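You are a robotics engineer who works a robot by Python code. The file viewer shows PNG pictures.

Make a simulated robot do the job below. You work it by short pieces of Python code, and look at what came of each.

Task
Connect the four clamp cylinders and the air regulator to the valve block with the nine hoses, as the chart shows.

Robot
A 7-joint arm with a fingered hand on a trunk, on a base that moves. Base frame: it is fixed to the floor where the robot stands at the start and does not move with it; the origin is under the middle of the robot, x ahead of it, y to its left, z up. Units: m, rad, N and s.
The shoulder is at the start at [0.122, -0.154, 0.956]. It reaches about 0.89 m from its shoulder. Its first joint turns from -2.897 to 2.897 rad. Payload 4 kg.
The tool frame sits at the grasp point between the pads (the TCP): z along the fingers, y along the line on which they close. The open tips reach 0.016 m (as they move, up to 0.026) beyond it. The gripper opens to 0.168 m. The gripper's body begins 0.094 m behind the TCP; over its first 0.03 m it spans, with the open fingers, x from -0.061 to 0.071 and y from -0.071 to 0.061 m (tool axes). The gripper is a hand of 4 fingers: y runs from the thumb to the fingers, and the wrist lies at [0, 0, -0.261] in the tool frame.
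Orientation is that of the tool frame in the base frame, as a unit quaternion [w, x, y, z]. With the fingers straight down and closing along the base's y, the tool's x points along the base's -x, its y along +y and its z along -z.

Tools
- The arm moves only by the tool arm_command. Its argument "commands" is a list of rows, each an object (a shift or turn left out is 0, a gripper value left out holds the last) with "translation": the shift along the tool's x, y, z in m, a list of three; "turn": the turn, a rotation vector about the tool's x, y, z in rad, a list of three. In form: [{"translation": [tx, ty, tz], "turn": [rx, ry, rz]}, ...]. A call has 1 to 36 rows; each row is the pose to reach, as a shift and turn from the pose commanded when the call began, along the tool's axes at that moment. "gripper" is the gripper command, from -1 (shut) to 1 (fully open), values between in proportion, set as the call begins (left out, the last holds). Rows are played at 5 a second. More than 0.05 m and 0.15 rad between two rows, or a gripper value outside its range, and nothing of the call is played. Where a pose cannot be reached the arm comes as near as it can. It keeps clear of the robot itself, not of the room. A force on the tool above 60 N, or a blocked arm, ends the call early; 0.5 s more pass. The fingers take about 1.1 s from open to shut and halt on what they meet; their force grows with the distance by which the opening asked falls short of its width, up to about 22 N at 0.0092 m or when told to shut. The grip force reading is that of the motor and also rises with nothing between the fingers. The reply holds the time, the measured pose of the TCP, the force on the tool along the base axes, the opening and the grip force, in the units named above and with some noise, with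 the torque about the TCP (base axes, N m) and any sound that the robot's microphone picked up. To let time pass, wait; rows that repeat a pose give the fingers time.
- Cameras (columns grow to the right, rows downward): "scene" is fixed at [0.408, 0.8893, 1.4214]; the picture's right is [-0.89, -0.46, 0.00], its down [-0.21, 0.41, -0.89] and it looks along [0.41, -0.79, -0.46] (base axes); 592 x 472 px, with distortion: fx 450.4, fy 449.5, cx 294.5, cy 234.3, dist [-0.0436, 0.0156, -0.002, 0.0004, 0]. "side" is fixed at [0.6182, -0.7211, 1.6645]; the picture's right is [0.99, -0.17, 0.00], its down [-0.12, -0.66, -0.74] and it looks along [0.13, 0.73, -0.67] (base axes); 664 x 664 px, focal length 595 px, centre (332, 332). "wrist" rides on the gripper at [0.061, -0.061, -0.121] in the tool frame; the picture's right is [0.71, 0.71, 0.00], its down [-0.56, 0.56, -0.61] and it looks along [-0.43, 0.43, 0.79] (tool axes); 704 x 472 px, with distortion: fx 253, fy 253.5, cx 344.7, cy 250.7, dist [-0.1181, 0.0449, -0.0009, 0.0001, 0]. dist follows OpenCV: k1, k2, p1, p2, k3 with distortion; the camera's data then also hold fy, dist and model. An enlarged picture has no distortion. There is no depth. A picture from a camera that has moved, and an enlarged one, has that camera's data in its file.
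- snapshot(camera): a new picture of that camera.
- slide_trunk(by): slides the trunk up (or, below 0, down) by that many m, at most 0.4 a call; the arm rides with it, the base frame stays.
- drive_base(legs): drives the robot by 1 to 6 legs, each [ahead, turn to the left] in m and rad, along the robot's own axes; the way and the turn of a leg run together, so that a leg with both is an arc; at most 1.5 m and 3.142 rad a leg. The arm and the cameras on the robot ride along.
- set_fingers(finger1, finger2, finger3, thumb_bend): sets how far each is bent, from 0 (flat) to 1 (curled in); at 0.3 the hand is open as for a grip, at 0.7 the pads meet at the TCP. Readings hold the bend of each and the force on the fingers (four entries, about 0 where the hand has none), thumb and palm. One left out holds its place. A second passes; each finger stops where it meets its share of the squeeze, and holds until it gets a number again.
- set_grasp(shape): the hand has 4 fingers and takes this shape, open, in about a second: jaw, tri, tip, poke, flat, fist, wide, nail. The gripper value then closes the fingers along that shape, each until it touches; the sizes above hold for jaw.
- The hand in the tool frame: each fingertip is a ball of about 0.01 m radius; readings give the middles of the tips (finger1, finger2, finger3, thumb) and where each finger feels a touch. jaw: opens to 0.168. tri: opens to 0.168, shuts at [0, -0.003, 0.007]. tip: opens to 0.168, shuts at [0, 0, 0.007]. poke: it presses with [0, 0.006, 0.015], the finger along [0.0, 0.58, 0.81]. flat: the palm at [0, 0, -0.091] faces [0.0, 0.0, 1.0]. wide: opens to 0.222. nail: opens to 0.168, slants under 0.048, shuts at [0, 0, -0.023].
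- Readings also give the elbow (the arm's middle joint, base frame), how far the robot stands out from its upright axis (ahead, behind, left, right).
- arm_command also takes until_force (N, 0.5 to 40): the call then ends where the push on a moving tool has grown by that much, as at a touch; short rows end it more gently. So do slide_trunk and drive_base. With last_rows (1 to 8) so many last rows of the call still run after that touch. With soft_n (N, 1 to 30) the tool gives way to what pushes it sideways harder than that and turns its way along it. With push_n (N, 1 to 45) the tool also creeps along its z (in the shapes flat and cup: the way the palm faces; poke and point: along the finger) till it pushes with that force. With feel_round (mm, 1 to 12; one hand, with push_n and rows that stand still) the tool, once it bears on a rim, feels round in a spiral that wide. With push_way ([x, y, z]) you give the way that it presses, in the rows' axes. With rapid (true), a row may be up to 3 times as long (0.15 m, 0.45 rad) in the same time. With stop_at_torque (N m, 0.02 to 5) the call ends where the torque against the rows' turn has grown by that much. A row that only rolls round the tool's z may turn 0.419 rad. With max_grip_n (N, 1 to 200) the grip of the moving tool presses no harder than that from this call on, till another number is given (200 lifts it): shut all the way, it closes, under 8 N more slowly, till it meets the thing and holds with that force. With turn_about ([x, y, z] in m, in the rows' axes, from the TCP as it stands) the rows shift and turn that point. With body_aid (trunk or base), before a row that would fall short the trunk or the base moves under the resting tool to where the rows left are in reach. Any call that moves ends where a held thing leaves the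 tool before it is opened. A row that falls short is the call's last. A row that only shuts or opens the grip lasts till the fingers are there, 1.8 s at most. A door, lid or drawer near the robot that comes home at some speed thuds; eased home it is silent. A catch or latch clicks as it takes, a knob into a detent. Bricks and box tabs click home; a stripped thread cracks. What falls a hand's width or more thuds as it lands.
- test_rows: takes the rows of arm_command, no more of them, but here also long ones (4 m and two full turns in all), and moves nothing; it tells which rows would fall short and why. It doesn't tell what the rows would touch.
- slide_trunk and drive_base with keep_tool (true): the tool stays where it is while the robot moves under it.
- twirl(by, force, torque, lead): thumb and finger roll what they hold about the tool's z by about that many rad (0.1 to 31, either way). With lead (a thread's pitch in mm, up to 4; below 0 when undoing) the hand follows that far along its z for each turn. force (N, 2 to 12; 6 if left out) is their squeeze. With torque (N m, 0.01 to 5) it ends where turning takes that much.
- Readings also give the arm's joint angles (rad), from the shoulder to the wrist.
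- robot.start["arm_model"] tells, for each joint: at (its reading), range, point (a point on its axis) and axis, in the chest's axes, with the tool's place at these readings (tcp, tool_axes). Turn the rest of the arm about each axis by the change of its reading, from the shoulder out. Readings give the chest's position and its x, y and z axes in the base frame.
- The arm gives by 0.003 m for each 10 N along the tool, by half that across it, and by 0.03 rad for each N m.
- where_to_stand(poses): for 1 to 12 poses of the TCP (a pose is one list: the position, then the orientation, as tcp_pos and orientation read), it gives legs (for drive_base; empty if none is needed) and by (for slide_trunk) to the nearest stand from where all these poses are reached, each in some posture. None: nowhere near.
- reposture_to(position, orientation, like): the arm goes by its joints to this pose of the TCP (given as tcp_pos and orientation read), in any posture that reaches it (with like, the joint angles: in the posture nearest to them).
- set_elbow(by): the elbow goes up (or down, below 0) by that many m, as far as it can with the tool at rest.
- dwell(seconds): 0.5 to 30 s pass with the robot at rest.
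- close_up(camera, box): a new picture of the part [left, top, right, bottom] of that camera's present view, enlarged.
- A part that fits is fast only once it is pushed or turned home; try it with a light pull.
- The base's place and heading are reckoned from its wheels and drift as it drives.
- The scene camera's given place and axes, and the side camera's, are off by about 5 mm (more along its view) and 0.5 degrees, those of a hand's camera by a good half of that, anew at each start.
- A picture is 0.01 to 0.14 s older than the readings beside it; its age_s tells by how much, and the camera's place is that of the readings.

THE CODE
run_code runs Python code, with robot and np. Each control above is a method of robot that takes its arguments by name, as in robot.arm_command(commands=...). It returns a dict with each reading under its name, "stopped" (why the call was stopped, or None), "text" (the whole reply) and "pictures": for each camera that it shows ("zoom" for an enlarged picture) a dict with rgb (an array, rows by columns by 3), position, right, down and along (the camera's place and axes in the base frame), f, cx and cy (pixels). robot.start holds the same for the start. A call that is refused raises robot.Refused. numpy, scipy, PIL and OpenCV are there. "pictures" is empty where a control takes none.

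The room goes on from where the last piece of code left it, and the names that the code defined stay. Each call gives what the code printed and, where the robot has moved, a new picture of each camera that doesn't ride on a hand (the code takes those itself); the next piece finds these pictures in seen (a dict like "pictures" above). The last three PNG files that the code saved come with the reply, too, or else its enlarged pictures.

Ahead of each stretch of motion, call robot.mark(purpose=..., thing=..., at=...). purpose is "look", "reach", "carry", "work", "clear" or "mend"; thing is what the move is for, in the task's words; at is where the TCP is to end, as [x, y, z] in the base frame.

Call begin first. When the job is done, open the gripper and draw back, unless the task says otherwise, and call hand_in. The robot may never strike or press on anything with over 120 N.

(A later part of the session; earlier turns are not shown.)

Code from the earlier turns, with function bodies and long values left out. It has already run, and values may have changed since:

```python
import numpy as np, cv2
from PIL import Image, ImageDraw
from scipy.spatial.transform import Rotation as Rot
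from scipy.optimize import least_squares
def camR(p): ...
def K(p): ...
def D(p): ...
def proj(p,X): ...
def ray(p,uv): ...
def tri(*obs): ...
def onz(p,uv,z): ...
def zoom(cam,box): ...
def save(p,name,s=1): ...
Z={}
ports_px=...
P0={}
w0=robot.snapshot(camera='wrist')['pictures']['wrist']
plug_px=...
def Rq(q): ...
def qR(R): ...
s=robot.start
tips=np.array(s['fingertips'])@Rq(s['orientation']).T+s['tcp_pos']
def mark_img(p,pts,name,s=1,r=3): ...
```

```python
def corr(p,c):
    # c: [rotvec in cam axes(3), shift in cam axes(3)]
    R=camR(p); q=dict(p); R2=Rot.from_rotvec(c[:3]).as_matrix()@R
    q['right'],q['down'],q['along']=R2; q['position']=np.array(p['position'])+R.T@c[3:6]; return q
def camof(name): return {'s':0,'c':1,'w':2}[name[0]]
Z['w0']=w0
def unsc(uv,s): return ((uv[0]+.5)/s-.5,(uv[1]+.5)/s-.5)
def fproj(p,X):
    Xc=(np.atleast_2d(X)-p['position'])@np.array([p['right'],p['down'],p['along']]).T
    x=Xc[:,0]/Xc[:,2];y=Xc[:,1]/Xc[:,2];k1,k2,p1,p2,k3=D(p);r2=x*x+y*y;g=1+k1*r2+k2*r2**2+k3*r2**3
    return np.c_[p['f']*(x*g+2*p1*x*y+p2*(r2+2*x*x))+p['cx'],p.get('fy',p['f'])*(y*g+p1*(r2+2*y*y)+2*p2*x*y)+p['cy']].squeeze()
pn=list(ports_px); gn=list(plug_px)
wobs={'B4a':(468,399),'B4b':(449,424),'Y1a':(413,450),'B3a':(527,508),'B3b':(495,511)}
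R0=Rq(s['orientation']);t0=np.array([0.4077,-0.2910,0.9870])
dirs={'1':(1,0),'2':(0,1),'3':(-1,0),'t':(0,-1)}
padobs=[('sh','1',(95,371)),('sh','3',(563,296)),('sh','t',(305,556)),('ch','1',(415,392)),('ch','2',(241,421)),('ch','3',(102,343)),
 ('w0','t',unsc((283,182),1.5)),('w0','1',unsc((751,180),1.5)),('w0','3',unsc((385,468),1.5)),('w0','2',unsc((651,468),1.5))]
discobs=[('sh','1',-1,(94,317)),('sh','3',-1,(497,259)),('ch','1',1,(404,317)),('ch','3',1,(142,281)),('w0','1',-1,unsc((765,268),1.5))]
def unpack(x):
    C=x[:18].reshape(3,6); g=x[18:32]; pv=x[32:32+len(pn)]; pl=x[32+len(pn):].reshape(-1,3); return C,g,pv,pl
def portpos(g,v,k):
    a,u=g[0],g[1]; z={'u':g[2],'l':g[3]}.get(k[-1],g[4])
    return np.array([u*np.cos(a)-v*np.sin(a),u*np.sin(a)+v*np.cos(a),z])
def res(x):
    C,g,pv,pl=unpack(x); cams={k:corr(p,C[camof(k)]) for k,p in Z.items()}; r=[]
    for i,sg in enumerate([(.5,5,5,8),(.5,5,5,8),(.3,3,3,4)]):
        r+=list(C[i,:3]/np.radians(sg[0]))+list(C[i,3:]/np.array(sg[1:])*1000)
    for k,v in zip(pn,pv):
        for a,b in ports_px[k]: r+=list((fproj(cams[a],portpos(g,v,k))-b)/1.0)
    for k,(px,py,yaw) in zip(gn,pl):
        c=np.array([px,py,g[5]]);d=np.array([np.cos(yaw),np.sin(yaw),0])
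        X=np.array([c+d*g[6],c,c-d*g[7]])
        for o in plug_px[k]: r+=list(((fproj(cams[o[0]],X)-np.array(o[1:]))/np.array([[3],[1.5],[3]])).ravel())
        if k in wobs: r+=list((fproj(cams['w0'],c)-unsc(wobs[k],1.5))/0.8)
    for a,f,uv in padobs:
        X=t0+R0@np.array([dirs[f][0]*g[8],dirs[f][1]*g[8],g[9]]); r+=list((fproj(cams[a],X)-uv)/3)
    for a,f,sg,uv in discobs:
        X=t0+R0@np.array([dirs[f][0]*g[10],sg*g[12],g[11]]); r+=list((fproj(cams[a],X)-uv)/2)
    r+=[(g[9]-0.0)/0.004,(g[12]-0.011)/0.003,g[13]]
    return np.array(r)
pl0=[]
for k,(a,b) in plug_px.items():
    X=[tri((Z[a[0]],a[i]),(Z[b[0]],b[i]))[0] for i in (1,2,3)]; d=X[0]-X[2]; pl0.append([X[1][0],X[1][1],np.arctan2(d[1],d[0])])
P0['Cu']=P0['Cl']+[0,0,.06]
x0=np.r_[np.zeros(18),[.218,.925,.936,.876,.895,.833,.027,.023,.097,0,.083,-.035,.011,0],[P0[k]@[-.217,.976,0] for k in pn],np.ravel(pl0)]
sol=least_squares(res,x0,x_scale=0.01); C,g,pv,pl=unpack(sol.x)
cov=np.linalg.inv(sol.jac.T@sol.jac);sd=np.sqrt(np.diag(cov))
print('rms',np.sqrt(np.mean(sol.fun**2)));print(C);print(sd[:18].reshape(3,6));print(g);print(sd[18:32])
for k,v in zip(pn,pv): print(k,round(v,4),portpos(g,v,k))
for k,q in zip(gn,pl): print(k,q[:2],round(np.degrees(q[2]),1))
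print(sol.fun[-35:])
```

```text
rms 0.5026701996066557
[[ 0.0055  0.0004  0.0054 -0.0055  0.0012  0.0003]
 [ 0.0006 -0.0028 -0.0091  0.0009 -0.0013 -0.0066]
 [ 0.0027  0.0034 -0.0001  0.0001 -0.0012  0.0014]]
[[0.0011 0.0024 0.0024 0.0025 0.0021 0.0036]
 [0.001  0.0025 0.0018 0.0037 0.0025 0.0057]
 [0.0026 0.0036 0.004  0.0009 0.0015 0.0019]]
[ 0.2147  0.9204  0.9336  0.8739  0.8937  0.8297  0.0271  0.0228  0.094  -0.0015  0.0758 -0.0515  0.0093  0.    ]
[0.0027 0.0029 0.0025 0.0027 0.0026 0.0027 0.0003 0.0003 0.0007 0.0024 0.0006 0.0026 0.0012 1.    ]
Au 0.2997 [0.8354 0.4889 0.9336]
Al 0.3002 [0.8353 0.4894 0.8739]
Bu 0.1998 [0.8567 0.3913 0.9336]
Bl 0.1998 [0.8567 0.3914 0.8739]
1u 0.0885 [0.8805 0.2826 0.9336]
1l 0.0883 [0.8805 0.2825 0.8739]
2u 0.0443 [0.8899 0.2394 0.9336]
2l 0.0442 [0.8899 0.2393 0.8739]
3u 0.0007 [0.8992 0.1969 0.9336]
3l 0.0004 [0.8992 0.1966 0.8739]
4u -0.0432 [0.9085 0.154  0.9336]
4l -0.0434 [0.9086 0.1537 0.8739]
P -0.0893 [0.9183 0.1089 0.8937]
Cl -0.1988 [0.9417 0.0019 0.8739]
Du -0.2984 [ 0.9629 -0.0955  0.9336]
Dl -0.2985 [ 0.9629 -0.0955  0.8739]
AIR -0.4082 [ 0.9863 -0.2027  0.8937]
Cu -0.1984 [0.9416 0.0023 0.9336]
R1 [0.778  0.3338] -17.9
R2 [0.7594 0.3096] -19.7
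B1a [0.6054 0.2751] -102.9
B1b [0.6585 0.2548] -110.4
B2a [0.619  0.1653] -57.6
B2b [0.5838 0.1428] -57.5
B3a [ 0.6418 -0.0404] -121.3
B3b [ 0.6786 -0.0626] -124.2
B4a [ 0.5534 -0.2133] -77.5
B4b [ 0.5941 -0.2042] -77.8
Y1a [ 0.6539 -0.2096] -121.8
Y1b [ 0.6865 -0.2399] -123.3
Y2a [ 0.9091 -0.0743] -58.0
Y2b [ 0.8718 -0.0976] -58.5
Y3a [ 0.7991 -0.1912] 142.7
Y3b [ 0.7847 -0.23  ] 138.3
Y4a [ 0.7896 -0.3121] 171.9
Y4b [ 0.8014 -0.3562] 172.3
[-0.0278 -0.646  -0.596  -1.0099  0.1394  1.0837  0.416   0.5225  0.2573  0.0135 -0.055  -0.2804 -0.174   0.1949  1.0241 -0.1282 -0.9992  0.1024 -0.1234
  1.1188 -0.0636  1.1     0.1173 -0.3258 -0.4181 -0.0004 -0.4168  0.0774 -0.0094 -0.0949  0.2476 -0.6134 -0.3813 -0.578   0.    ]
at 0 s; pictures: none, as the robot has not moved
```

```python
CAL={'side':C[0].copy(),'scene':C[1].copy(),'wrist':C[2].copy()}
cams={k:corr(p,C[camof(k)]) for k,p in Z.items()}
S0=corr(s['pictures']['side'],C[0]);C0=corr(s['pictures']['scene'],C[1])
ang=g[0];U=np.array([np.cos(ang),np.sin(ang),0]);V=np.array([-np.sin(ang),np.cos(ang),0]);W=np.array([0,0,1.])
def uvz(X): return np.array([X@U,X@V,X[2]])
zp=g[5]
d=np.linalg.norm((np.array([.7896,-.3121,zp])-S0['position'])@S0['along'])/cams['sp3']['f']
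print('mm/px',d*1000,'body len',85*d,'dia',48*d,'pin',47*d,'pin dia',23*d,'collar',29*d,27*d,'hose',12*d)
for n,uv in [('edge',(135,220)),('edge',(200,440)),('edge',(260,655)),('right end',(664,560)),('right end',(460,664)),('left end',(240,200))]:
    print(n,uvz(onz(S0,uv,0.821)))
for n,a,b in [('A top front r',('s1',(161,197)),None),]: pass
def onu(p,uv,u):
    o,dd=ray(p,uv);return o+dd*(u-o@U)/(dd@U)
print('A top corners',uvz(tri((cams['s1'],(110,138)),(cams['c1'],(222,195)))[0]),uvz(tri((cams['s1'],(161,196)),(cams['c1'],(277,130)))[0]))
print('A clamp',uvz(tri((cams['s1'],(149,40)),(cams['c1'],(207,97)))[0]))
print('valve1 top',uvz(tri((cams['s2'],(137,30)),(cams['c2'],(231,199)))[0]))
print('solenoid1',uvz(tri((cams['s1'],(391,367)),(cams['c2'],(208,147)))[0]))
print('P top',uvz(tri((cams['s2'],(434,488)),(cams['c2'],(418,47)))[0]))
print('AIR top',uvz(tri((cams['s3'],(507,331)),(cams['c3'],(354,100)))[0]),uvz(tri((S0,(541,398)),(cams['c3'],(322,27)))[0]))
print('wall',uvz(onz(C0,(30,437),.821)))
for z in (.25,.3,.35,.4): print('base corner',z,onz(S0,(128,510),z),onz(S0,(140,640),z),onz(C0,(510,438),z),onz(cams['w0'],unsc((607,100),1.5),z))
am=s['arm_model']
AP=np.array(am['point']);AA=np.array(am['axis']);AA/=np.linalg.norm(AA,axis=1)[:,None];AQ=np.array(am['at']);AR=np.array(am['range']);AT=np.array(am['tcp']);AX=np.array(am['tool_axes']).T
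def rod(a,t):
    Kx=np.array([[0,-a[2],a[1]],[a[2],0,-a[0]],[-a[1],a[0],0]]);return np.eye(3)+np.sin(t)*Kx+(1-np.cos(t))*Kx@Kx
def fk(q):
    R=np.eye(3);t=np.zeros(3);pts=[];axs=[]
    for i in range(7):
        pts.append(R@AP[i]+t);axs.append(R@AA[i]);Ri=rod(AA[i],q[i]-AQ[i]);t=t+R@(AP[i]-Ri@AP[i]);R=R@Ri
    return R@AT+t,R@AX,np.array(pts),np.array(axs)
print(fk(np.zeros(7))[:3])
```

```text
mm/px 0.31269185346808653 body len 0.026578807544787357 dia 0.015009208966468155 pin 0.014696517113000067 pin dia 0.00719191262976599 collar 0.00906806375057451 0.008442680043638337 hose 0.0037523022416170388
edge [0.4744 0.6177 0.821 ]
edge [ 0.4737 -0.1553  0.821 ]
edge [ 0.469  -0.5305  0.821 ]
right end [ 1.0626 -0.6282  0.821 ]
right end [ 0.7078 -0.6383  0.821 ]
left end [0.7594 0.6159 0.821 ]
A top corners [0.9318 0.3241 0.9859] [0.9317 0.2745 0.9864]
A clamp [0.9407 0.3109 1.0303]
valve1 top [0.9311 0.1072 0.9871]
solenoid1 [0.9424 0.1024 1.0082]
P top [ 0.9311 -0.1114  0.9509]
AIR top [ 0.93   -0.3814  0.9619] [ 0.9562 -0.408   0.9962]
wall [1.1119 0.4412 0.821 ]
base corner 0.25 [0.2272 0.2025 0.25  ] [ 0.2802 -0.1371  0.25  ] [ 0.2369 -0.2014  0.25  ] [ 0.2331 -0.2266  0.25  ]
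base corner 0.3 [0.2408 0.1699 0.3   ] [ 0.2919 -0.1577  0.3   ] [ 0.244  -0.1548  0.3   ] [ 0.2397 -0.2339  0.3   ]
base corner 0.35 [0.2545 0.1372 0.35  ] [ 0.3037 -0.1783  0.35  ] [ 0.2511 -0.1083  0.35  ] [ 0.2464 -0.2412  0.35  ]
base corner 0.4 [0.2681 0.1045 0.4   ] [ 0.3154 -0.199   0.4   ] [ 0.2583 -0.0617  0.4   ] [ 0.253  -0.2485  0.4   ]
(array([0.2259, 0.0002, 0.8096]), array([[-0.    , -1.    , -0.0001],
       [ 1.    , -0.    ,  0.0002],
       [-0.0002, -0.0001,  1.    ]]), array([[ 0.06  ,  0.    , -0.1597],
       [ 0.226 ,  0.    , -0.0797],
       [ 0.226 ,  0.    ,  0.0001],
       [ 0.2619,  0.0001,  0.2624],
       [ 0.226 ,  0.0001,  0.4739],
       [ 0.226 ,  0.0001,  0.5488],
       [ 0.226 ,  0.0001,  0.6188]]))
at 0 s; pictures: none, as the robot has not moved
```

```python
PORT={k:portpos(g,v,k) for k,v in zip(pn,pv)}
PLUG={k:(np.array([q[0],q[1],zp]),q[2]) for k,q in zip(gn,pl)}
def toolR(yaw,th):
    d=np.array([np.cos(yaw),np.sin(yaw),0]);z=d*np.sin(th)-W*np.cos(th);x=d*np.cos(th)+W*np.sin(th);return np.c_[x,np.cross(z,x),z]
def ik(p,R,q0,it=80,mg=0.08):
    q=np.array(q0,float);lo=AR[:,0]+mg;hi=AR[:,1]-mg;lo[3]=0.25
    for i in range(it):
        t,Rt,pts,axs=fk(q);e=np.r_[p-t,0.3*Rot.from_matrix(R@Rt.T).as_rotvec()]
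        if np.linalg.norm(e)<2e-4: return q,True
        J=np.r_[np.cross(axs,t-pts).T,0.3*axs.T]
        dq=J.T@np.linalg.solve(J@J.T+1e-4*np.eye(6),e)
        bad=((q<=lo)&(dq<0))|((q>=hi)&(dq>0))
        if bad.any():
            J=J.copy();J[:,bad]=0;dq=J.T@np.linalg.solve(J@J.T+1e-4*np.eye(6),e)
        m=np.abs(dq).max()
        if m>.3:dq*=.3/m
        q=np.clip(q+dq,lo,hi)
    return q,False
TH=np.radians(38)
rng=np.random.default_rng(0)
def reach(p,R,bx,by,bh,cz,n=8):
    Rb=rod(W,bh);pp=Rb.T@(p-[bx,by,cz]);RR=Rb.T@R
    for i in range(n):
        q0=np.array([rng.uniform(-1.3,1.3),rng.uniform(-1,1),.6,1.3,0,1.2,rng.choice([-1.6,0,1.6])])
        q,ok=ik(pp,RR,q0,40)
        if ok:return q
poses={k:(PORT[k]-U*0.015,toolR(ang,TH)) for k in PORT}
poses.update({k:(v[0],toolR(v[1],TH)) for k,v in PLUG.items()})
for st in [(0,0,0,1.035),(.1,0,0,1.1),(.15,0,0,1.1),(.19,-.04,-.4,1.1),(.2,-.07,-.6,1.1)]:
    print(st,[k for k,(p,R) in poses.items() if reach(p,R,*st) is None])
```

```text
(0, 0, 0, 1.035) ['Au', 'Al', 'Bu', 'Bl', 'Du', 'Dl', 'AIR', 'Cu', 'B1a', 'B1b', 'B3a', 'B3b', 'Y1a', 'Y1b', 'Y2a', 'Y2b', 'Y3a', 'Y3b', 'Y4a', 'Y4b']
(0.1, 0, 0, 1.1) ['B1a', 'B1b', 'Y3a', 'Y3b', 'Y4a', 'Y4b']
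(0.15, 0, 0, 1.1) ['Y3a', 'Y3b', 'Y4a', 'Y4b']
(0.19, -0.04, -0.4, 1.1) ['Y3a', 'Y3b', 'Y4a', 'Y4b']
(0.2, -0.07, -0.6, 1.1) ['B1b', 'Y3a', 'Y3b', 'Y4a', 'Y4b']
at 0 s; pictures: none, as the robot has not moved
```

```python
robot.mark(purpose='reach',thing='yellow hose plug',at=[0.872,-0.098,0.84])
r=robot.set_fingers(finger3=1.0,finger2=0.55,thumb_bend=0.55)
print(r['text'])
save(zoom('scene',[450,100,580,220]),'a.png',1.3);save(zoom('side',[0,410,220,630]),'b.png');save(robot.snapshot(camera='wrist')['pictures']['wrist'],'c.png')
```

```text
time: 1.4
tcp_pos: [0.4077, -0.2919, 0.9863]
orientation: [0.0, 0.0, 1.0, 0.0]
ft_force: [-1.3, 0.3, -0.2]
mean force: [0.01, 0.0, -0.07]
moment: [-0.01, -0.02, -0.01]
grip_width: 0.0874
finger_force: 0.1
shape: fingers
bend: [0.3, 0.44, 0.5, 0.55]
finger forces: [0.1, 0.0, 0.1, 0.1, 0.1, 0.1]
fingertips: [[0.0932, 0.0008, 0.0077], [-0.0006, 0.0618, 0.0135], [-0.0492, 0.0001, 0.0146], [-0.0004, -0.0425, 0.0072]]
joint angles: [1.185, -0.74, -0.016, 1.883, 0.0, 1.272, -2.018]
elbow: [0.1522, -0.1658, 1.2987]
trunk travel left (down, up): [-0.519, 0.071]
robot x, y, heading: [0.001, -0.0021, 0.003]
stands out: [0.484, 0.255, 0.267, 0.375]
chest position: [0.0002, 0.0002, 1.0356]
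chest axes: [[1.0, 0.0, 0.0], [0.0, 1.0, 0.0001], [0.0, -0.0001, 1.0]]
at 1 s; pictures: scene, side, a.png, b.png, c.png
```

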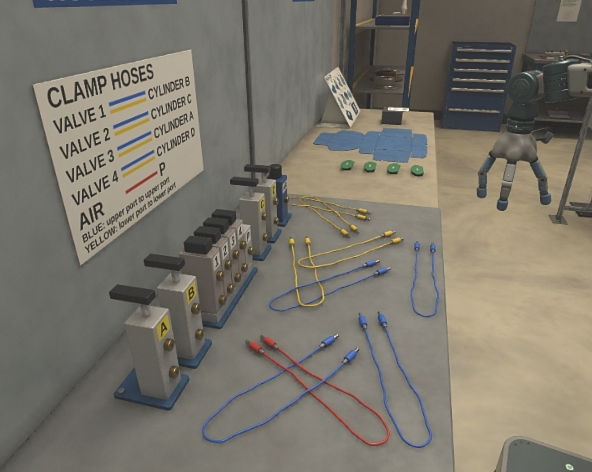

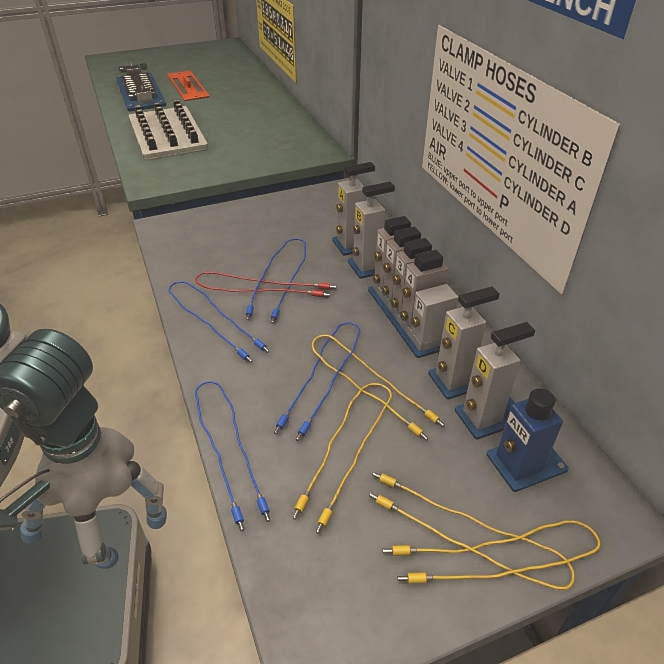

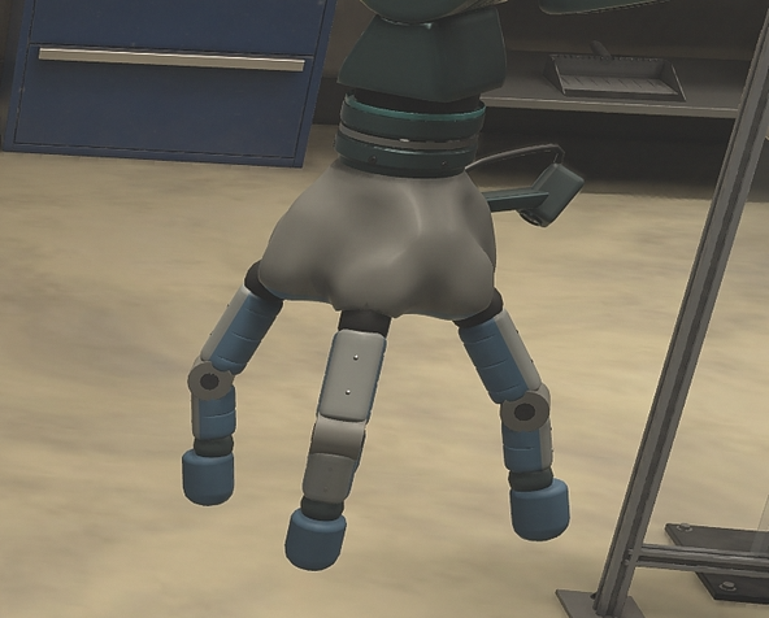

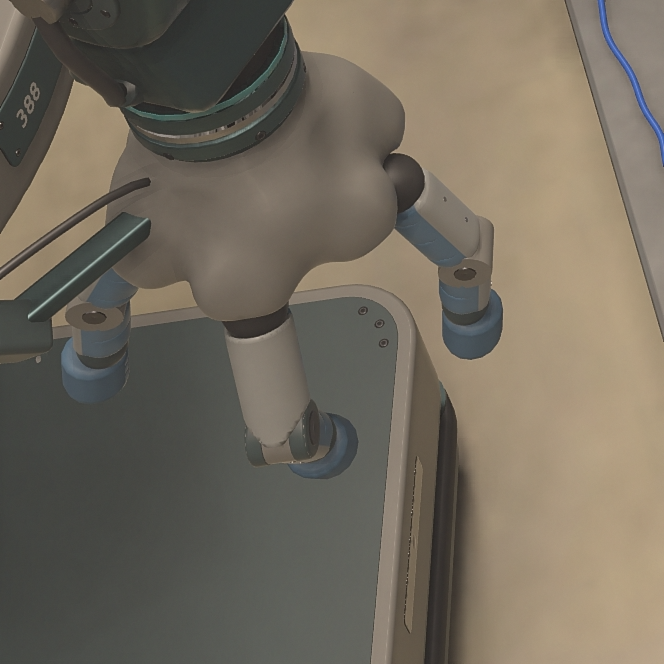

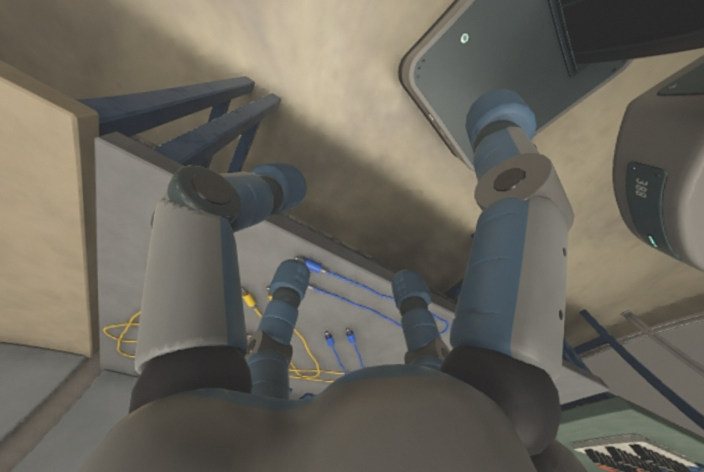

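```python
r=robot.snapshot(camera='wrist');print(r['text']);print(r.keys())
print([m for m in dir(robot) if not m.startswith('_')])
r=robot.dwell(seconds=0.5);print(r['text'])
```

```text
taken
dict_keys(['stopped', 'text', 'taken', 'pictures'])
['Refused', 'start']
time: 1.9
tcp_pos: [0.4077, -0.2919, 0.9863]
orientation: [0.0, 0.0, 1.0, 0.0]
ft_force: [-0.3, -0.4, -0.3]
mean force: [-0.2, 0.39, 0.02]
moment: [0.0, 0.01, 0.0]
grip_width: 0.0866
finger_force: 0.0
shape: fingers
bend: [0.3, 0.48, 0.6, 0.55]
finger forces: [0.0, 0.0, 0.1, 0.0, 0.0, 0.0]
fingertips: [[0.0932, 0.0008, 0.0077], [-0.0002, 0.0546, 0.0122], [-0.0275, 0.0004, 0.0113], [-0.0001, -0.0412, 0.007]]
joint angles: [1.185, -0.74, -0.016, 1.883, 0.0, 1.272, -2.018]
elbow: [0.1522, -0.1658, 1.2987]
trunk travel left (down, up): [-0.519, 0.071]
robot x, y, heading: [0.001, -0.0021, 0.003]
stands out: [0.477, 0.255, 0.267, 0.375]
chest position: [0.0002, 0.0002, 1.0356]
chest axes: [[1.0, 0.0, 0.0], [0.0, 1.0, 0.0001], [0.0, -0.0001, 1.0]]
at 2 s; pictures: scene, side
```

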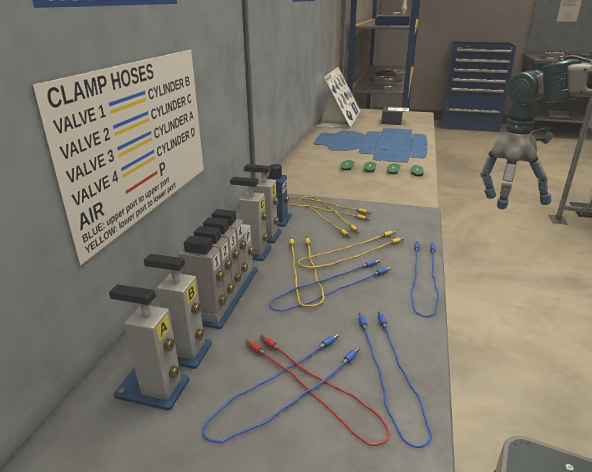

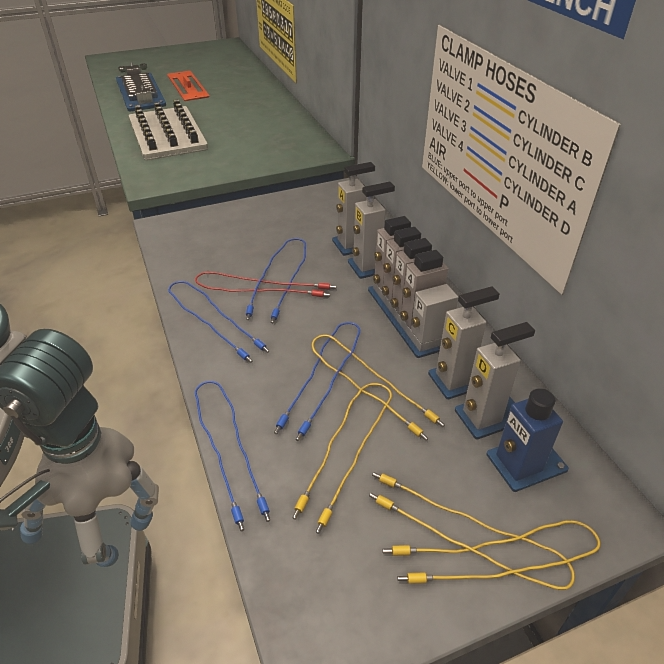

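```python
ext=['Al','Au','AIR','Dl','B1a','B1b','Y3a','Y3b','Y4a','Y4b','B4a','B2b']
r=robot.where_to_stand(poses=[list(map(float,poses[k][0]))+qR(poses[k][1]) for k in ext]);print(r['text'])
for (u,v) in [(.27,-.18),(.27,-.22),(.27,-.26),(.30,-.18),(.30,-.22),(.30,-.26),(.33,-.2)]:
    J=u*U+v*V;h=np.arctan2(J[1],J[0]);b=J-0.06*np.array([np.cos(h),np.sin(h),0])
    print(u,v,b[:2],round(h,3),[k for k in ext if reach(*poses[k],b[0],b[1],h,1.1,n=14) is None])
```

```text
legs: None
by: None
0.27 -0.18 [ 0.2463 -0.0965] -0.373 ['Y3a', 'Y3b', 'Y4b']
0.27 -0.22 [ 0.2572 -0.1303] -0.469 ['Al', 'Au']
0.27 -0.26 [ 0.2681 -0.165 ] -0.552 ['Al', 'Au', 'B1a', 'B1b']
0.3 -0.18 [ 0.2746 -0.0927] -0.326 []
0.3 -0.22 [ 0.2852 -0.1267] -0.418 []
0.3 -0.26 [ 0.2958 -0.1614] -0.499 ['Al', 'Au']
0.33 -0.2 [ 0.3083 -0.1056] -0.33 []
at 2 s; pictures: scene, side
```

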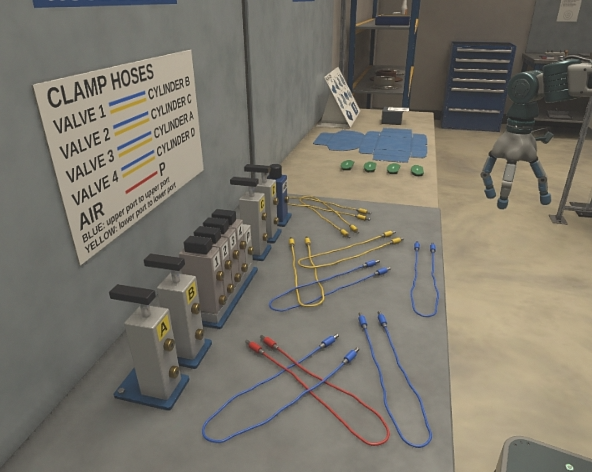

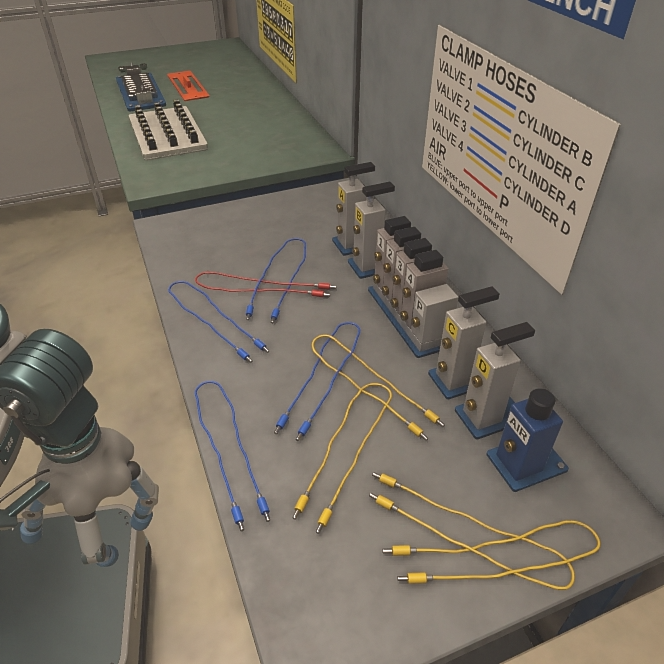

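```python
def show(r,keys=('time','tcp_pos','orientation','ft_force','mean force','moment','grip_width','bend','finger forces','fingertips','joint angles')):
    for l in r['text'].split('\n'):
        if l.split(':')[0] in keys or l.split(':')[0] not in s: print(l)
    if r['stopped']: print('STOPPED',r['stopped'])
r=robot.slide_trunk(by=0.065);print(r['text'])
save(zoom('scene',[450,75,580,195]),'a.png',1.3);save(robot.snapshot(camera='wrist')['pictures']['wrist'],'c.png')
```

```text
time: 3.3
tcp_pos: [0.4075, -0.2902, 1.0521]
orientation: [0.0, 0.0, 1.0, 0.0]
ft_force: [0.2, -0.5, 0.6]
moment: [-0.01, -0.01, 0.01]
grip_width: 0.0866
finger_force: 0.0
shape: fingers
bend: [0.3, 0.55, 0.85, 0.55]
finger forces: [0.0, 0.0, 0.0, 0.0, 0.0, 0.1]
fingertips: [[0.0932, 0.0008, 0.0077], [0.0004, 0.0428, 0.0066], [0.0188, 0.0003, -0.0168], [-0.0001, -0.0412, 0.007]]
joint angles: [1.189, -0.742, -0.014, 1.883, 0.0, 1.272, -2.016]
elbow: [0.1489, -0.1674, 1.3644]
trunk travel left (down, up): [-0.584, 0.006]
robot x, y, heading: [0.001, -0.0021, 0.003]
stands out: [0.466, 0.255, 0.267, 0.375]
chest position: [0.0012, -0.0004, 1.1002]
chest axes: [[1.0, 0.0, 0.0], [0.0, 1.0, 0.0], [0.0, 0.0, 1.0]]
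at 3 s; pictures: scene, side, a.png, c.png
```

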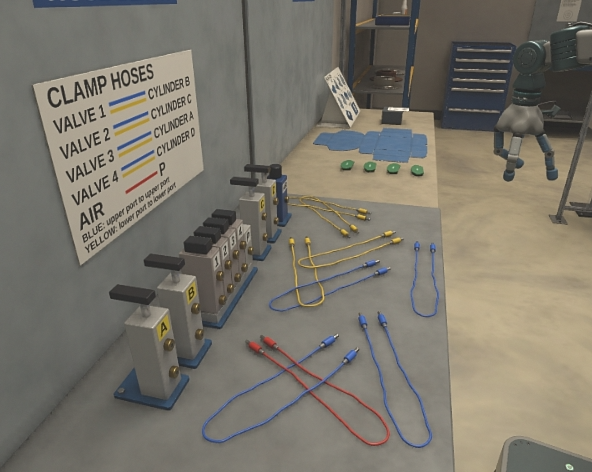

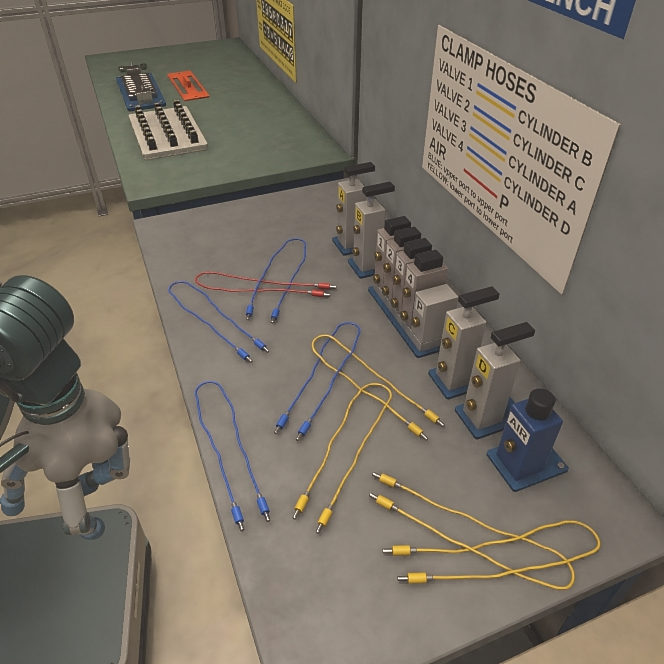

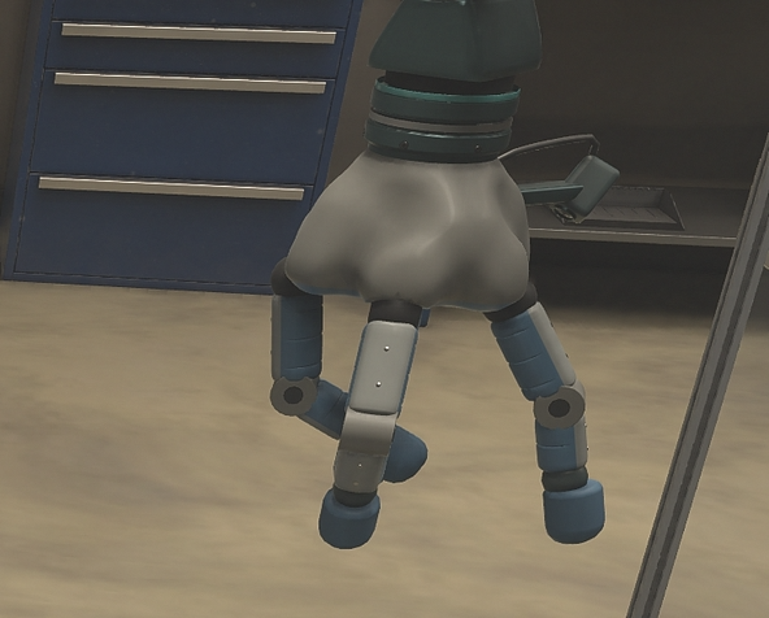

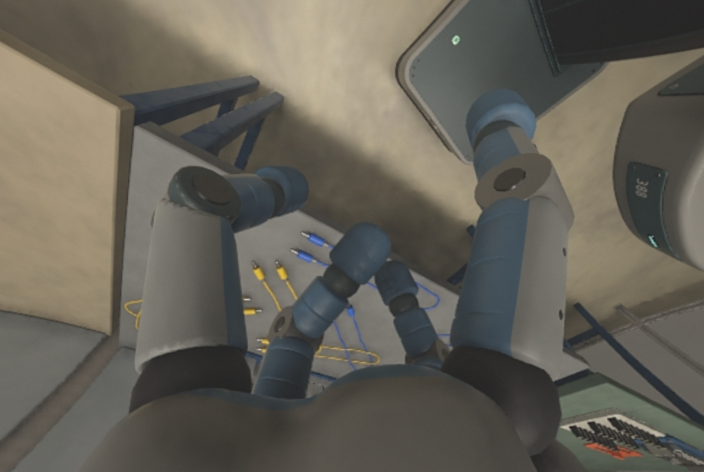

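```python
r=robot.set_fingers(finger1=0.9,finger3=0.9);print(r['bend'],r['fingertips'],r['finger forces'])
robot.mark(purpose='reach',thing='yellow hose plug',at=[0.687,-0.415,1.052])
r=robot.drive_base(legs=[[0.157,-0.835],[0.157,0.835]]);print(r['text'])
save(robot.snapshot(camera='wrist')['pictures']['wrist'],'c.png',1.5)
```

```text
[0.5, 0.55, 0.9, 0.55] [[0.0498, -0.0002, 0.0147], [0.0004, 0.0408, 0.0069], [0.0199, -0.0004, -0.0306], [-0.0001, -0.0412, 0.007]] [0.1, 0.0, 0.1, 0.0, 0.0, 0.1]
time: 9.6
tcp_pos: [0.679, -0.4197, 1.0535]
orientation: [0.0, 0.007, 1.0, 0.0]
ft_force: [0.0, -0.6, 0.8]
moment: [0.01, 0.04, 0.01]
grip_width: 0.0285
finger_force: 0.0
shape: fingers
bend: [0.68, 0.55, 0.9, 0.55]
finger forces: [0.0, 0.1, 0.0, 0.1, 0.1, 0.0]
fingertips: [[0.0135, -0.0004, 0.0064], [0.0004, 0.0408, 0.0069], [0.0192, -0.0002, -0.0309], [-0.0001, -0.0412, 0.007]]
joint angles: [1.187, -0.742, -0.016, 1.883, 0.0, 1.272, -2.018]
elbow: [0.4241, -0.2928, 1.3604]
trunk travel left (down, up): [-0.584, 0.006]
robot x, y, heading: [0.2732, -0.1271, -0.014]
stands out: [0.467, 0.258, 0.267, 0.374]
chest position: [0.2748, -0.1241, 1.1006]
chest axes: [[0.9999, -0.0137, -0.0002], [0.0137, 0.9999, 0.0], [0.0002, 0.0, 1.0]]
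at 10 s; pictures: scene, side, c.png
```

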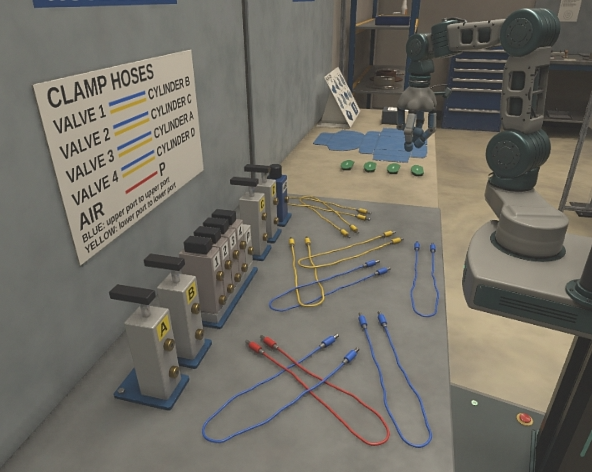

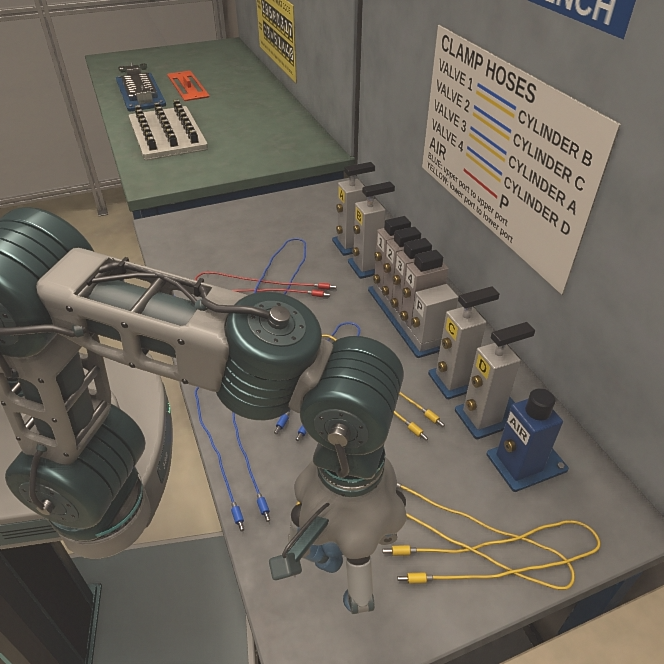

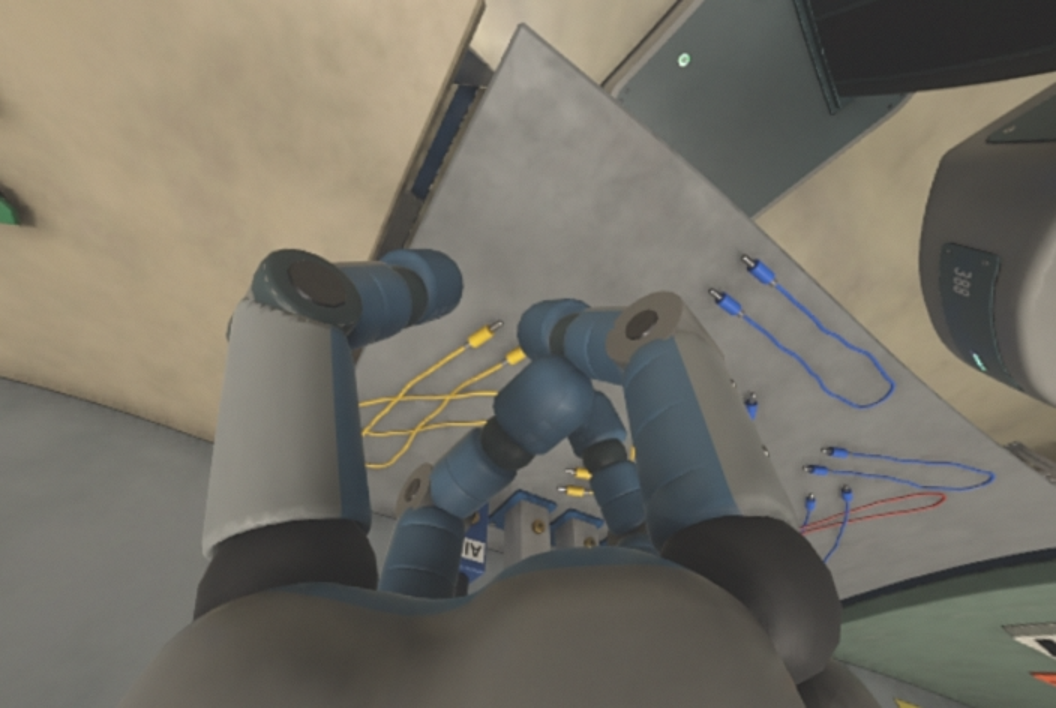

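```python
last=r
Z['w1a']=zoom('wrist',[455,150,555,230]);Z['w1b']=zoom('wrist',[490,280,590,350]);Z['w1c']=zoom('wrist',[290,190,390,260]);Z['w1d']=zoom('wrist',[320,300,420,375])
def montage(ims,name,cols=2):
    ims=[i['rgb'] if isinstance(i,dict) else i for i in ims]
    h=max(i.shape[0] for i in ims);w=max(i.shape[1] for i in ims);rows=(len(ims)+cols-1)//cols
    M=np.zeros((h*rows,w*cols,3),np.uint8)
    for n,i in enumerate(ims): M[n//cols*h:n//cols*h+i.shape[0],n%cols*w:n%cols*w+i.shape[1]]=i
    Image.fromarray(M).save(name);return h,w
def ann(p,pts,r=3,col=(255,0,0)):
    im=p['rgb'].copy()
    for X in np.atleast_2d(pts):
        if (X-p['position'])@p['along']<0.01: continue
        u,v=fproj(p,X)
        if abs(u)<5000 and abs(v)<5000: cv2.circle(im,(int(round(u*16)),int(round(v*16))),r*16,col,1,cv2.LINE_AA,4)
    return im
allp=np.array([v[0] for v in PLUG.values()]+list(PORT.values()))
print(montage([ann(corr(Z[k],CAL['wrist']),allp) for k in('w1a','w1b','w1c','w1d')],'a.png'))
Z['ch2']=zoom('scene',[375,85,475,165]);Z['sh2']=zoom('side',[255,470,415,630])
montage([Z['ch2'],Z['sh2']],'b.png')
```

```text
(474, 704)
at 10 s; pictures: a.png, b.png
```

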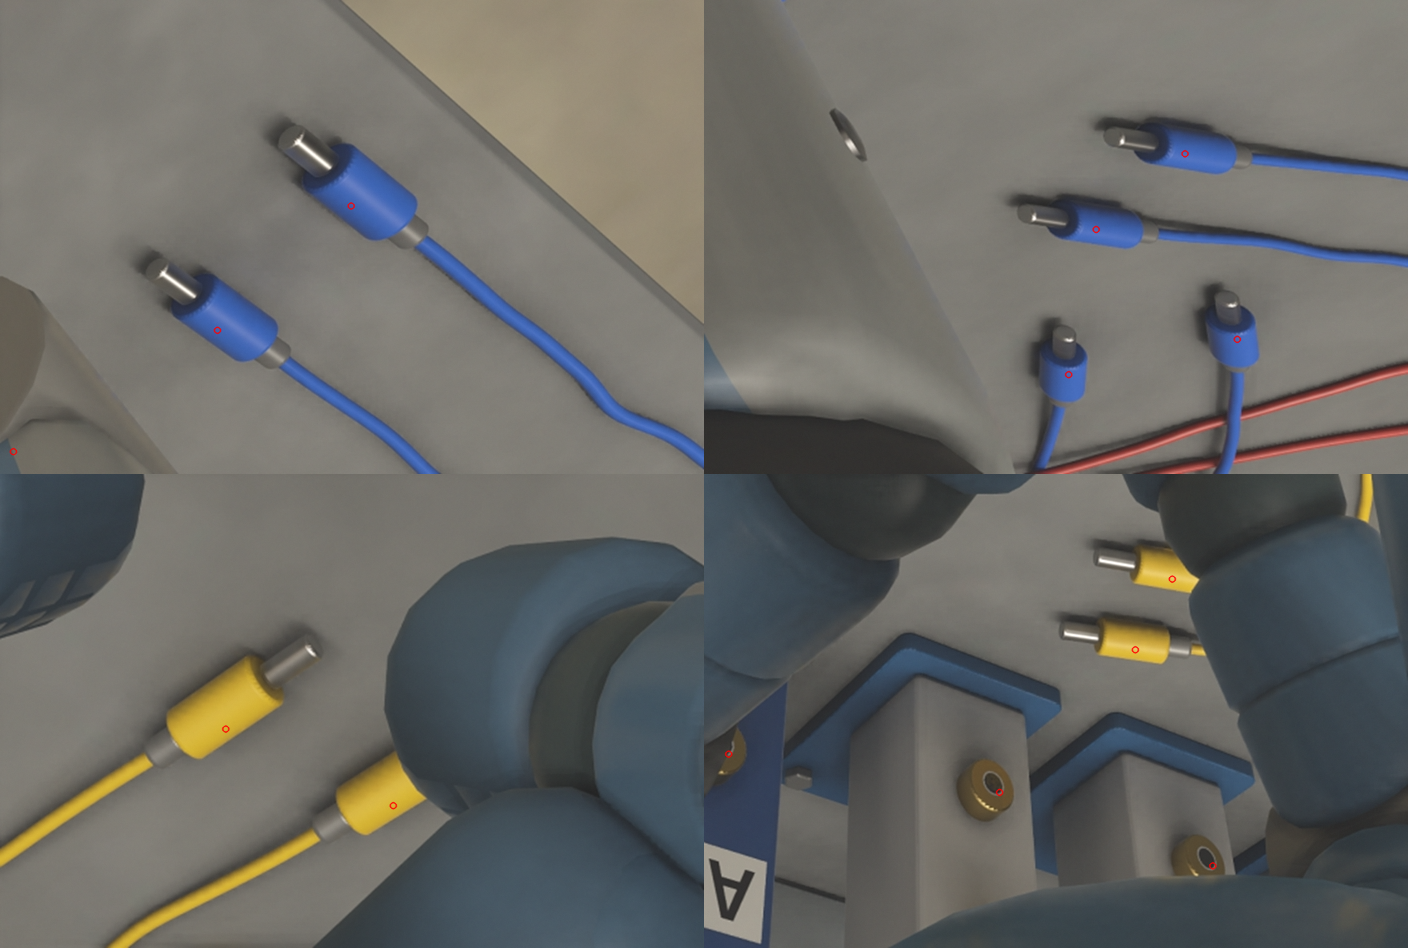

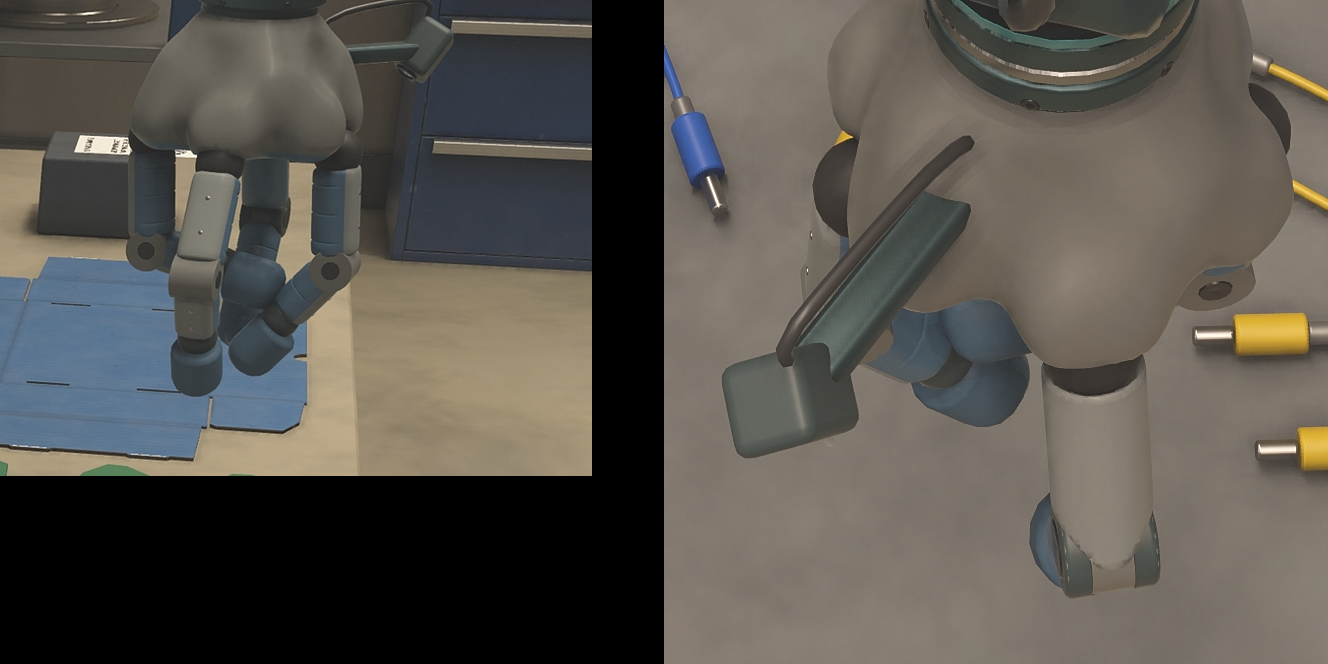

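```python
WOBS=[('w1a','B4a',(291,137),(361,191),(421,241)),('w1a','B4b',(156,270),(226,318),(284,361)),
('w1b','B2b',(409,137),(484,150),(546,159)),('w1b','B2a',(323,213),(393,224),(452,234)),('w1b','B1b',(360,333),(360,371),None),('w1b','B1a',(523,299),(529,337),None),
('w1c','Y4b',(313,173),(225,233),(152,283)),('w1c','Y4a',None,None,(317,359)),('w1d','Y2a',(358,156),(429,166),(487,174)),('w1d','Y2b',(392,83),None,None)]
WPORT=[('w1d','Dl',(288,308)),('w1d','Cl',(502,384))]
def tf(p,T):
    Rz=rod(W,T[2]);q=dict(p);c=np.array([.3,-.12,0])
    q['position']=Rz@(np.array(p['position'])-c)+c+[T[0],T[1],0]
    for k in('right','down','along'):q[k]=Rz@p[k]
    return q
def tfp(X,T):
    c=np.array([.3,-.12,0]);return rod(W,T[2])@(X-c)+c+[T[0],T[1],0]
GRP={}   # wrist picture -> stand number (pose noise is shared)
def res2(x):
    C,g,pv,pl=unpack(x[:NB]);T=x[NB:NB+3];E=x[NB+3:].reshape(-1,6);r=[]
    cams={}
    for k in USED:
        q=corr(Z[k],C[camof(k)])
        if k[0]!='w' or k=='w0': q=tf(q,T)
        else: q=corr(q,E[GRPS.index(k[:-1])])
        cams[k]=q
    r+=list(T/[.006,.006,.01])+list((E/[.0008,.0008,.0008,.0004,.0004,.0004]).ravel())
    for i,sg in enumerate([(.5,5,5,8),(.5,5,5,8),(.3,3,3,4)]):
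        r+=list(C[i,:3]/np.radians(sg[0]))+list(C[i,3:]/np.array(sg[1:])*1000)
    PP={k:portpos(g,v,k) for k,v in zip(pn,pv)}
    for k in pn:
        for a,b in ports_px[k]: r+=list((fproj(cams[a],PP[k])-b)/1.0)
    for a,k,b in WPORT: r+=list((fproj(cams[a],PP[k])-b)/1.0)
    XX={}
    for k,(px,py,yaw) in zip(gn,pl):
        c=np.array([px,py,g[5]]);d=np.array([np.cos(yaw),np.sin(yaw),0])
        X=XX[k]=np.array([c+d*g[6],c,c-d*g[7]])
        for o in plug_px[k]: r+=list(((fproj(cams[o[0]],X)-np.array(o[1:]))/np.array([[3],[1.5],[3]])).ravel())
        if k in wobs: r+=list((fproj(cams['w0'],c)-unsc(wobs[k],1.5))/0.8)
    for a,f,uv in padobs:
        X=tfp(t0+R0@np.array([dirs[f][0]*g[8],dirs[f][1]*g[8],g[9]]),T); r+=list((fproj(cams[a],X)-uv)/3)
    for a,f,sg,uv in discobs:
        X=tfp(t0+R0@np.array([dirs[f][0]*g[10],sg*g[12],g[11]]),T); r+=list((fproj(cams[a],X)-uv)/2)
    r+=[(g[9]-0.0)/0.004,(g[12]-0.011)/0.003,g[13],(g[2]-g[3]-.06)/.0002]
    for o in WOBS:
        for i in range(3):
            if o[2+i] is not None: r+=list((fproj(cams[o[0]],XX[o[1]][i])-o[2+i])/(1.5 if i==1 else 3))
    return np.array(r)
NB=len(sol.x);XB=np.r_[sol.x,0,0,0]
def BA():
    global USED,GRPS,XB,C,g,pv,pl,T,PORT,PLUG0,ang,U,V,zp
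    USED=set([a for v in ports_px.values() for a,b in v]+[o[0] for v in plug_px.values() for o in v]+['sh','ch','w0']+[o[0] for o in WOBS+WPORT])
    GRPS=sorted(set(o[0][:-1] for o in WOBS+WPORT))
    so=least_squares(res2,np.r_[XB[:NB+3],np.zeros(6*len(GRPS))],x_scale=0.01);XB=so.x
    C,g,pv,pl=unpack(XB[:NB]);T=XB[NB:NB+3];sd=np.sqrt(np.diag(np.linalg.inv(so.jac.T@so.jac)))
    PORT={k:portpos(g,v,k) for k,v in zip(pn,pv)};zp=g[5];ang=g[0];U=np.array([np.cos(ang),np.sin(ang),0]);V=np.array([-np.sin(ang),np.cos(ang),0])
    PLUG0={k:(np.array([q[0],q[1],zp]),q[2]) for k,q in zip(gn,pl)}
    print('rms',np.sqrt(np.mean(so.fun**2)),'max',np.abs(so.fun).max());print('wrist',C[2],sd[12:18]);print('T',T);print(g[:10]);print(sd[18:26]);print(XB[NB+3:].reshape(-1,6))
def cal(p,cam):
    return corr(p,C[2]) if cam=='wrist' else tf(corr(p,C[0 if cam=='side' else 1]),T)
BA();PLUG=dict(PLUG0)
for k in PLUG: print(k,PLUG[k][0],round(np.degrees(PLUG[k][1]),1))
```

```text
rms 0.5306029145551345 max 2.169827211250208
wrist [ 0.0054  0.0048  0.0001  0.0004 -0.0019  0.0015] [0.0017 0.002  0.0025 0.0007 0.0015 0.0019]
T [-0.0026  0.0008 -0.008 ]
[ 0.2067  0.9209  0.9336  0.8737  0.8937  0.8295  0.0273  0.0231  0.0942 -0.0013]
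[0.0032 0.0021 0.0024 0.0024 0.0024 0.0025 0.0002 0.0002]
[[ 0.0003  0.      0.0001 -0.      0.     -0.    ]]
R1 [0.7801 0.3316 0.8295] -18.6
R2 [0.7613 0.3075 0.8295] -20.3
B1a [0.6068 0.2741 0.8295] -102.8
B1b [0.6598 0.2533 0.8295] -110.0
B2a [0.619  0.1642 0.8295] -57.7
B2b [0.5835 0.1422 0.8295] -57.1
B3a [ 0.6405 -0.0421  0.8295] -121.7
B3b [ 0.6772 -0.0647  0.8295] -124.6
B4a [ 0.5506 -0.2146  0.8295] -77.6
B4b [ 0.5914 -0.2057  0.8295] -77.6
Y1a [ 0.6513 -0.2118  0.8295] -122.2
Y1b [ 0.6837 -0.2425  0.8295] -123.7
Y2a [ 0.9079 -0.0783  0.8295] -58.5
Y2b [ 0.8706 -0.1016  0.8295] -59.2
Y3a [ 0.797  -0.1946  0.8295] 142.2
Y3b [ 0.7822 -0.2334  0.8295] 137.7
Y4a [ 0.7865 -0.3157  0.8295] 171.3
Y4b [ 0.7978 -0.36    0.8295] 171.7
at 10 s; pictures: none, as the robot has not moved
```

```python
tr={'Y1':[(357,716),(380,680),(402,640),(408,605),(432,565),(445,530),(475,490),(505,472),(535,480),(544,505),(525,545),(495,590),(470,630),(455,668),(430,710),(412,746)],
'Y2':[(617,532),(580,505),(540,473),(500,445),(460,405),(425,378),(400,363),(372,372),(370,400),(400,430),(440,455),(480,487),(520,510),(550,535),(582,557)],
'Y3':[(568,703),(620,730),(660,752),(715,768),(770,798),(830,817),(900,845),(940,868),(956,900),(945,930),(915,932),(860,910),(800,888),(740,852),(680,825),(620,790),(560,755)],
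'Y4':[(603,847),(700,850),(760,833),(830,820),(880,798),(950,783),(1000,800),(1014,835),(990,860),(940,875),(860,888),(790,906),(700,908),(638,909)],
'R':[(372,248),(310,246),(250,240),(190,229),(130,221),(106,235),(120,252),(170,261),(230,262),(290,260),(356,265)],
'B1':[(230,290),(240,255),(258,215),(280,180),(310,152),(335,145),(351,160),(348,195),(325,230),(305,265),(291,297)],
'B2':[(233,371),(200,345),(165,315),(130,275),(100,252),(65,241),(45,258),(60,285),(100,320),(150,355),(195,390)],
'B3':[(312,537),(340,490),(368,445),(385,400),(410,365),(435,338),(465,338),(473,360),(455,405),(425,445),(400,495),(362,551)],
'B4':[(190,740),(172,690),(157,635),(130,590),(112,550),(104,495),(130,467),(160,482),(185,520),(200,595),(225,665),(246,718)]}
pa=cal(Z['sall'],'side')
for k,v in tr.items():
    X=np.array([onz(pa,unsc(p,1.6),zp-.005) for p in v]);print(k,np.linalg.norm(np.diff(X,axis=0),axis=1).sum().round(3))
def pose(r): return np.array(r['tcp_pos']),Rq(r['orientation'])
tp,tR=pose(last)
def ontoolplane(p,uv,ax,val):
    o,d=ray(p,uv);o=tR.T@(o-tp);d=tR.T@d;return o+d*(val-o[ax])/d[ax]
pc=cal(Z['ch2'],'scene');ps=cal(Z['sh2'],'side')
print('k3',ontoolplane(pc,(146,250),1,.0095),ontoolplane(ps,(551,290),1,-.0095),'k1',ontoolplane(pc,(330,271),1,.0095))
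print('pad1',ontoolplane(pc,(260,346),1,0),'pad3',ontoolplane(pc,(254,279),1,0),'base1',ontoolplane(pc,(340,150),1,0),'base3',ontoolplane(pc,(150,143),1,0))
print('camera box',tR.T@(tri((pc,(425,48)),(ps,(127,403)))[0]-tp))
print('pad dia',52/pc['f']*np.linalg.norm(tp-pc['position']),'link',41/pc['f']*np.linalg.norm(tp-pc['position']))
```

```text
Y1 0.575
Y2 0.583
Y3 0.579
Y4 0.577
R 0.565
B1 0.559
B2 0.566
B3 0.569
B4 0.566
k3 [-0.0398  0.0095 -0.0416] [-0.0407 -0.0095 -0.0375] k1 [ 0.0508  0.0095 -0.0413]
pad1 [0.02   0.     0.0022] pad3 [ 0.013   0.     -0.0308] base1 [ 0.0462  0.     -0.0968] base3 [-0.0456  0.     -0.0918]
camera box [ 0.0672 -0.0694 -0.1345]
pad dia 0.02758396927832334 link 0.021748898854062632
at 10 s; pictures: none, as the robot has not moved
```

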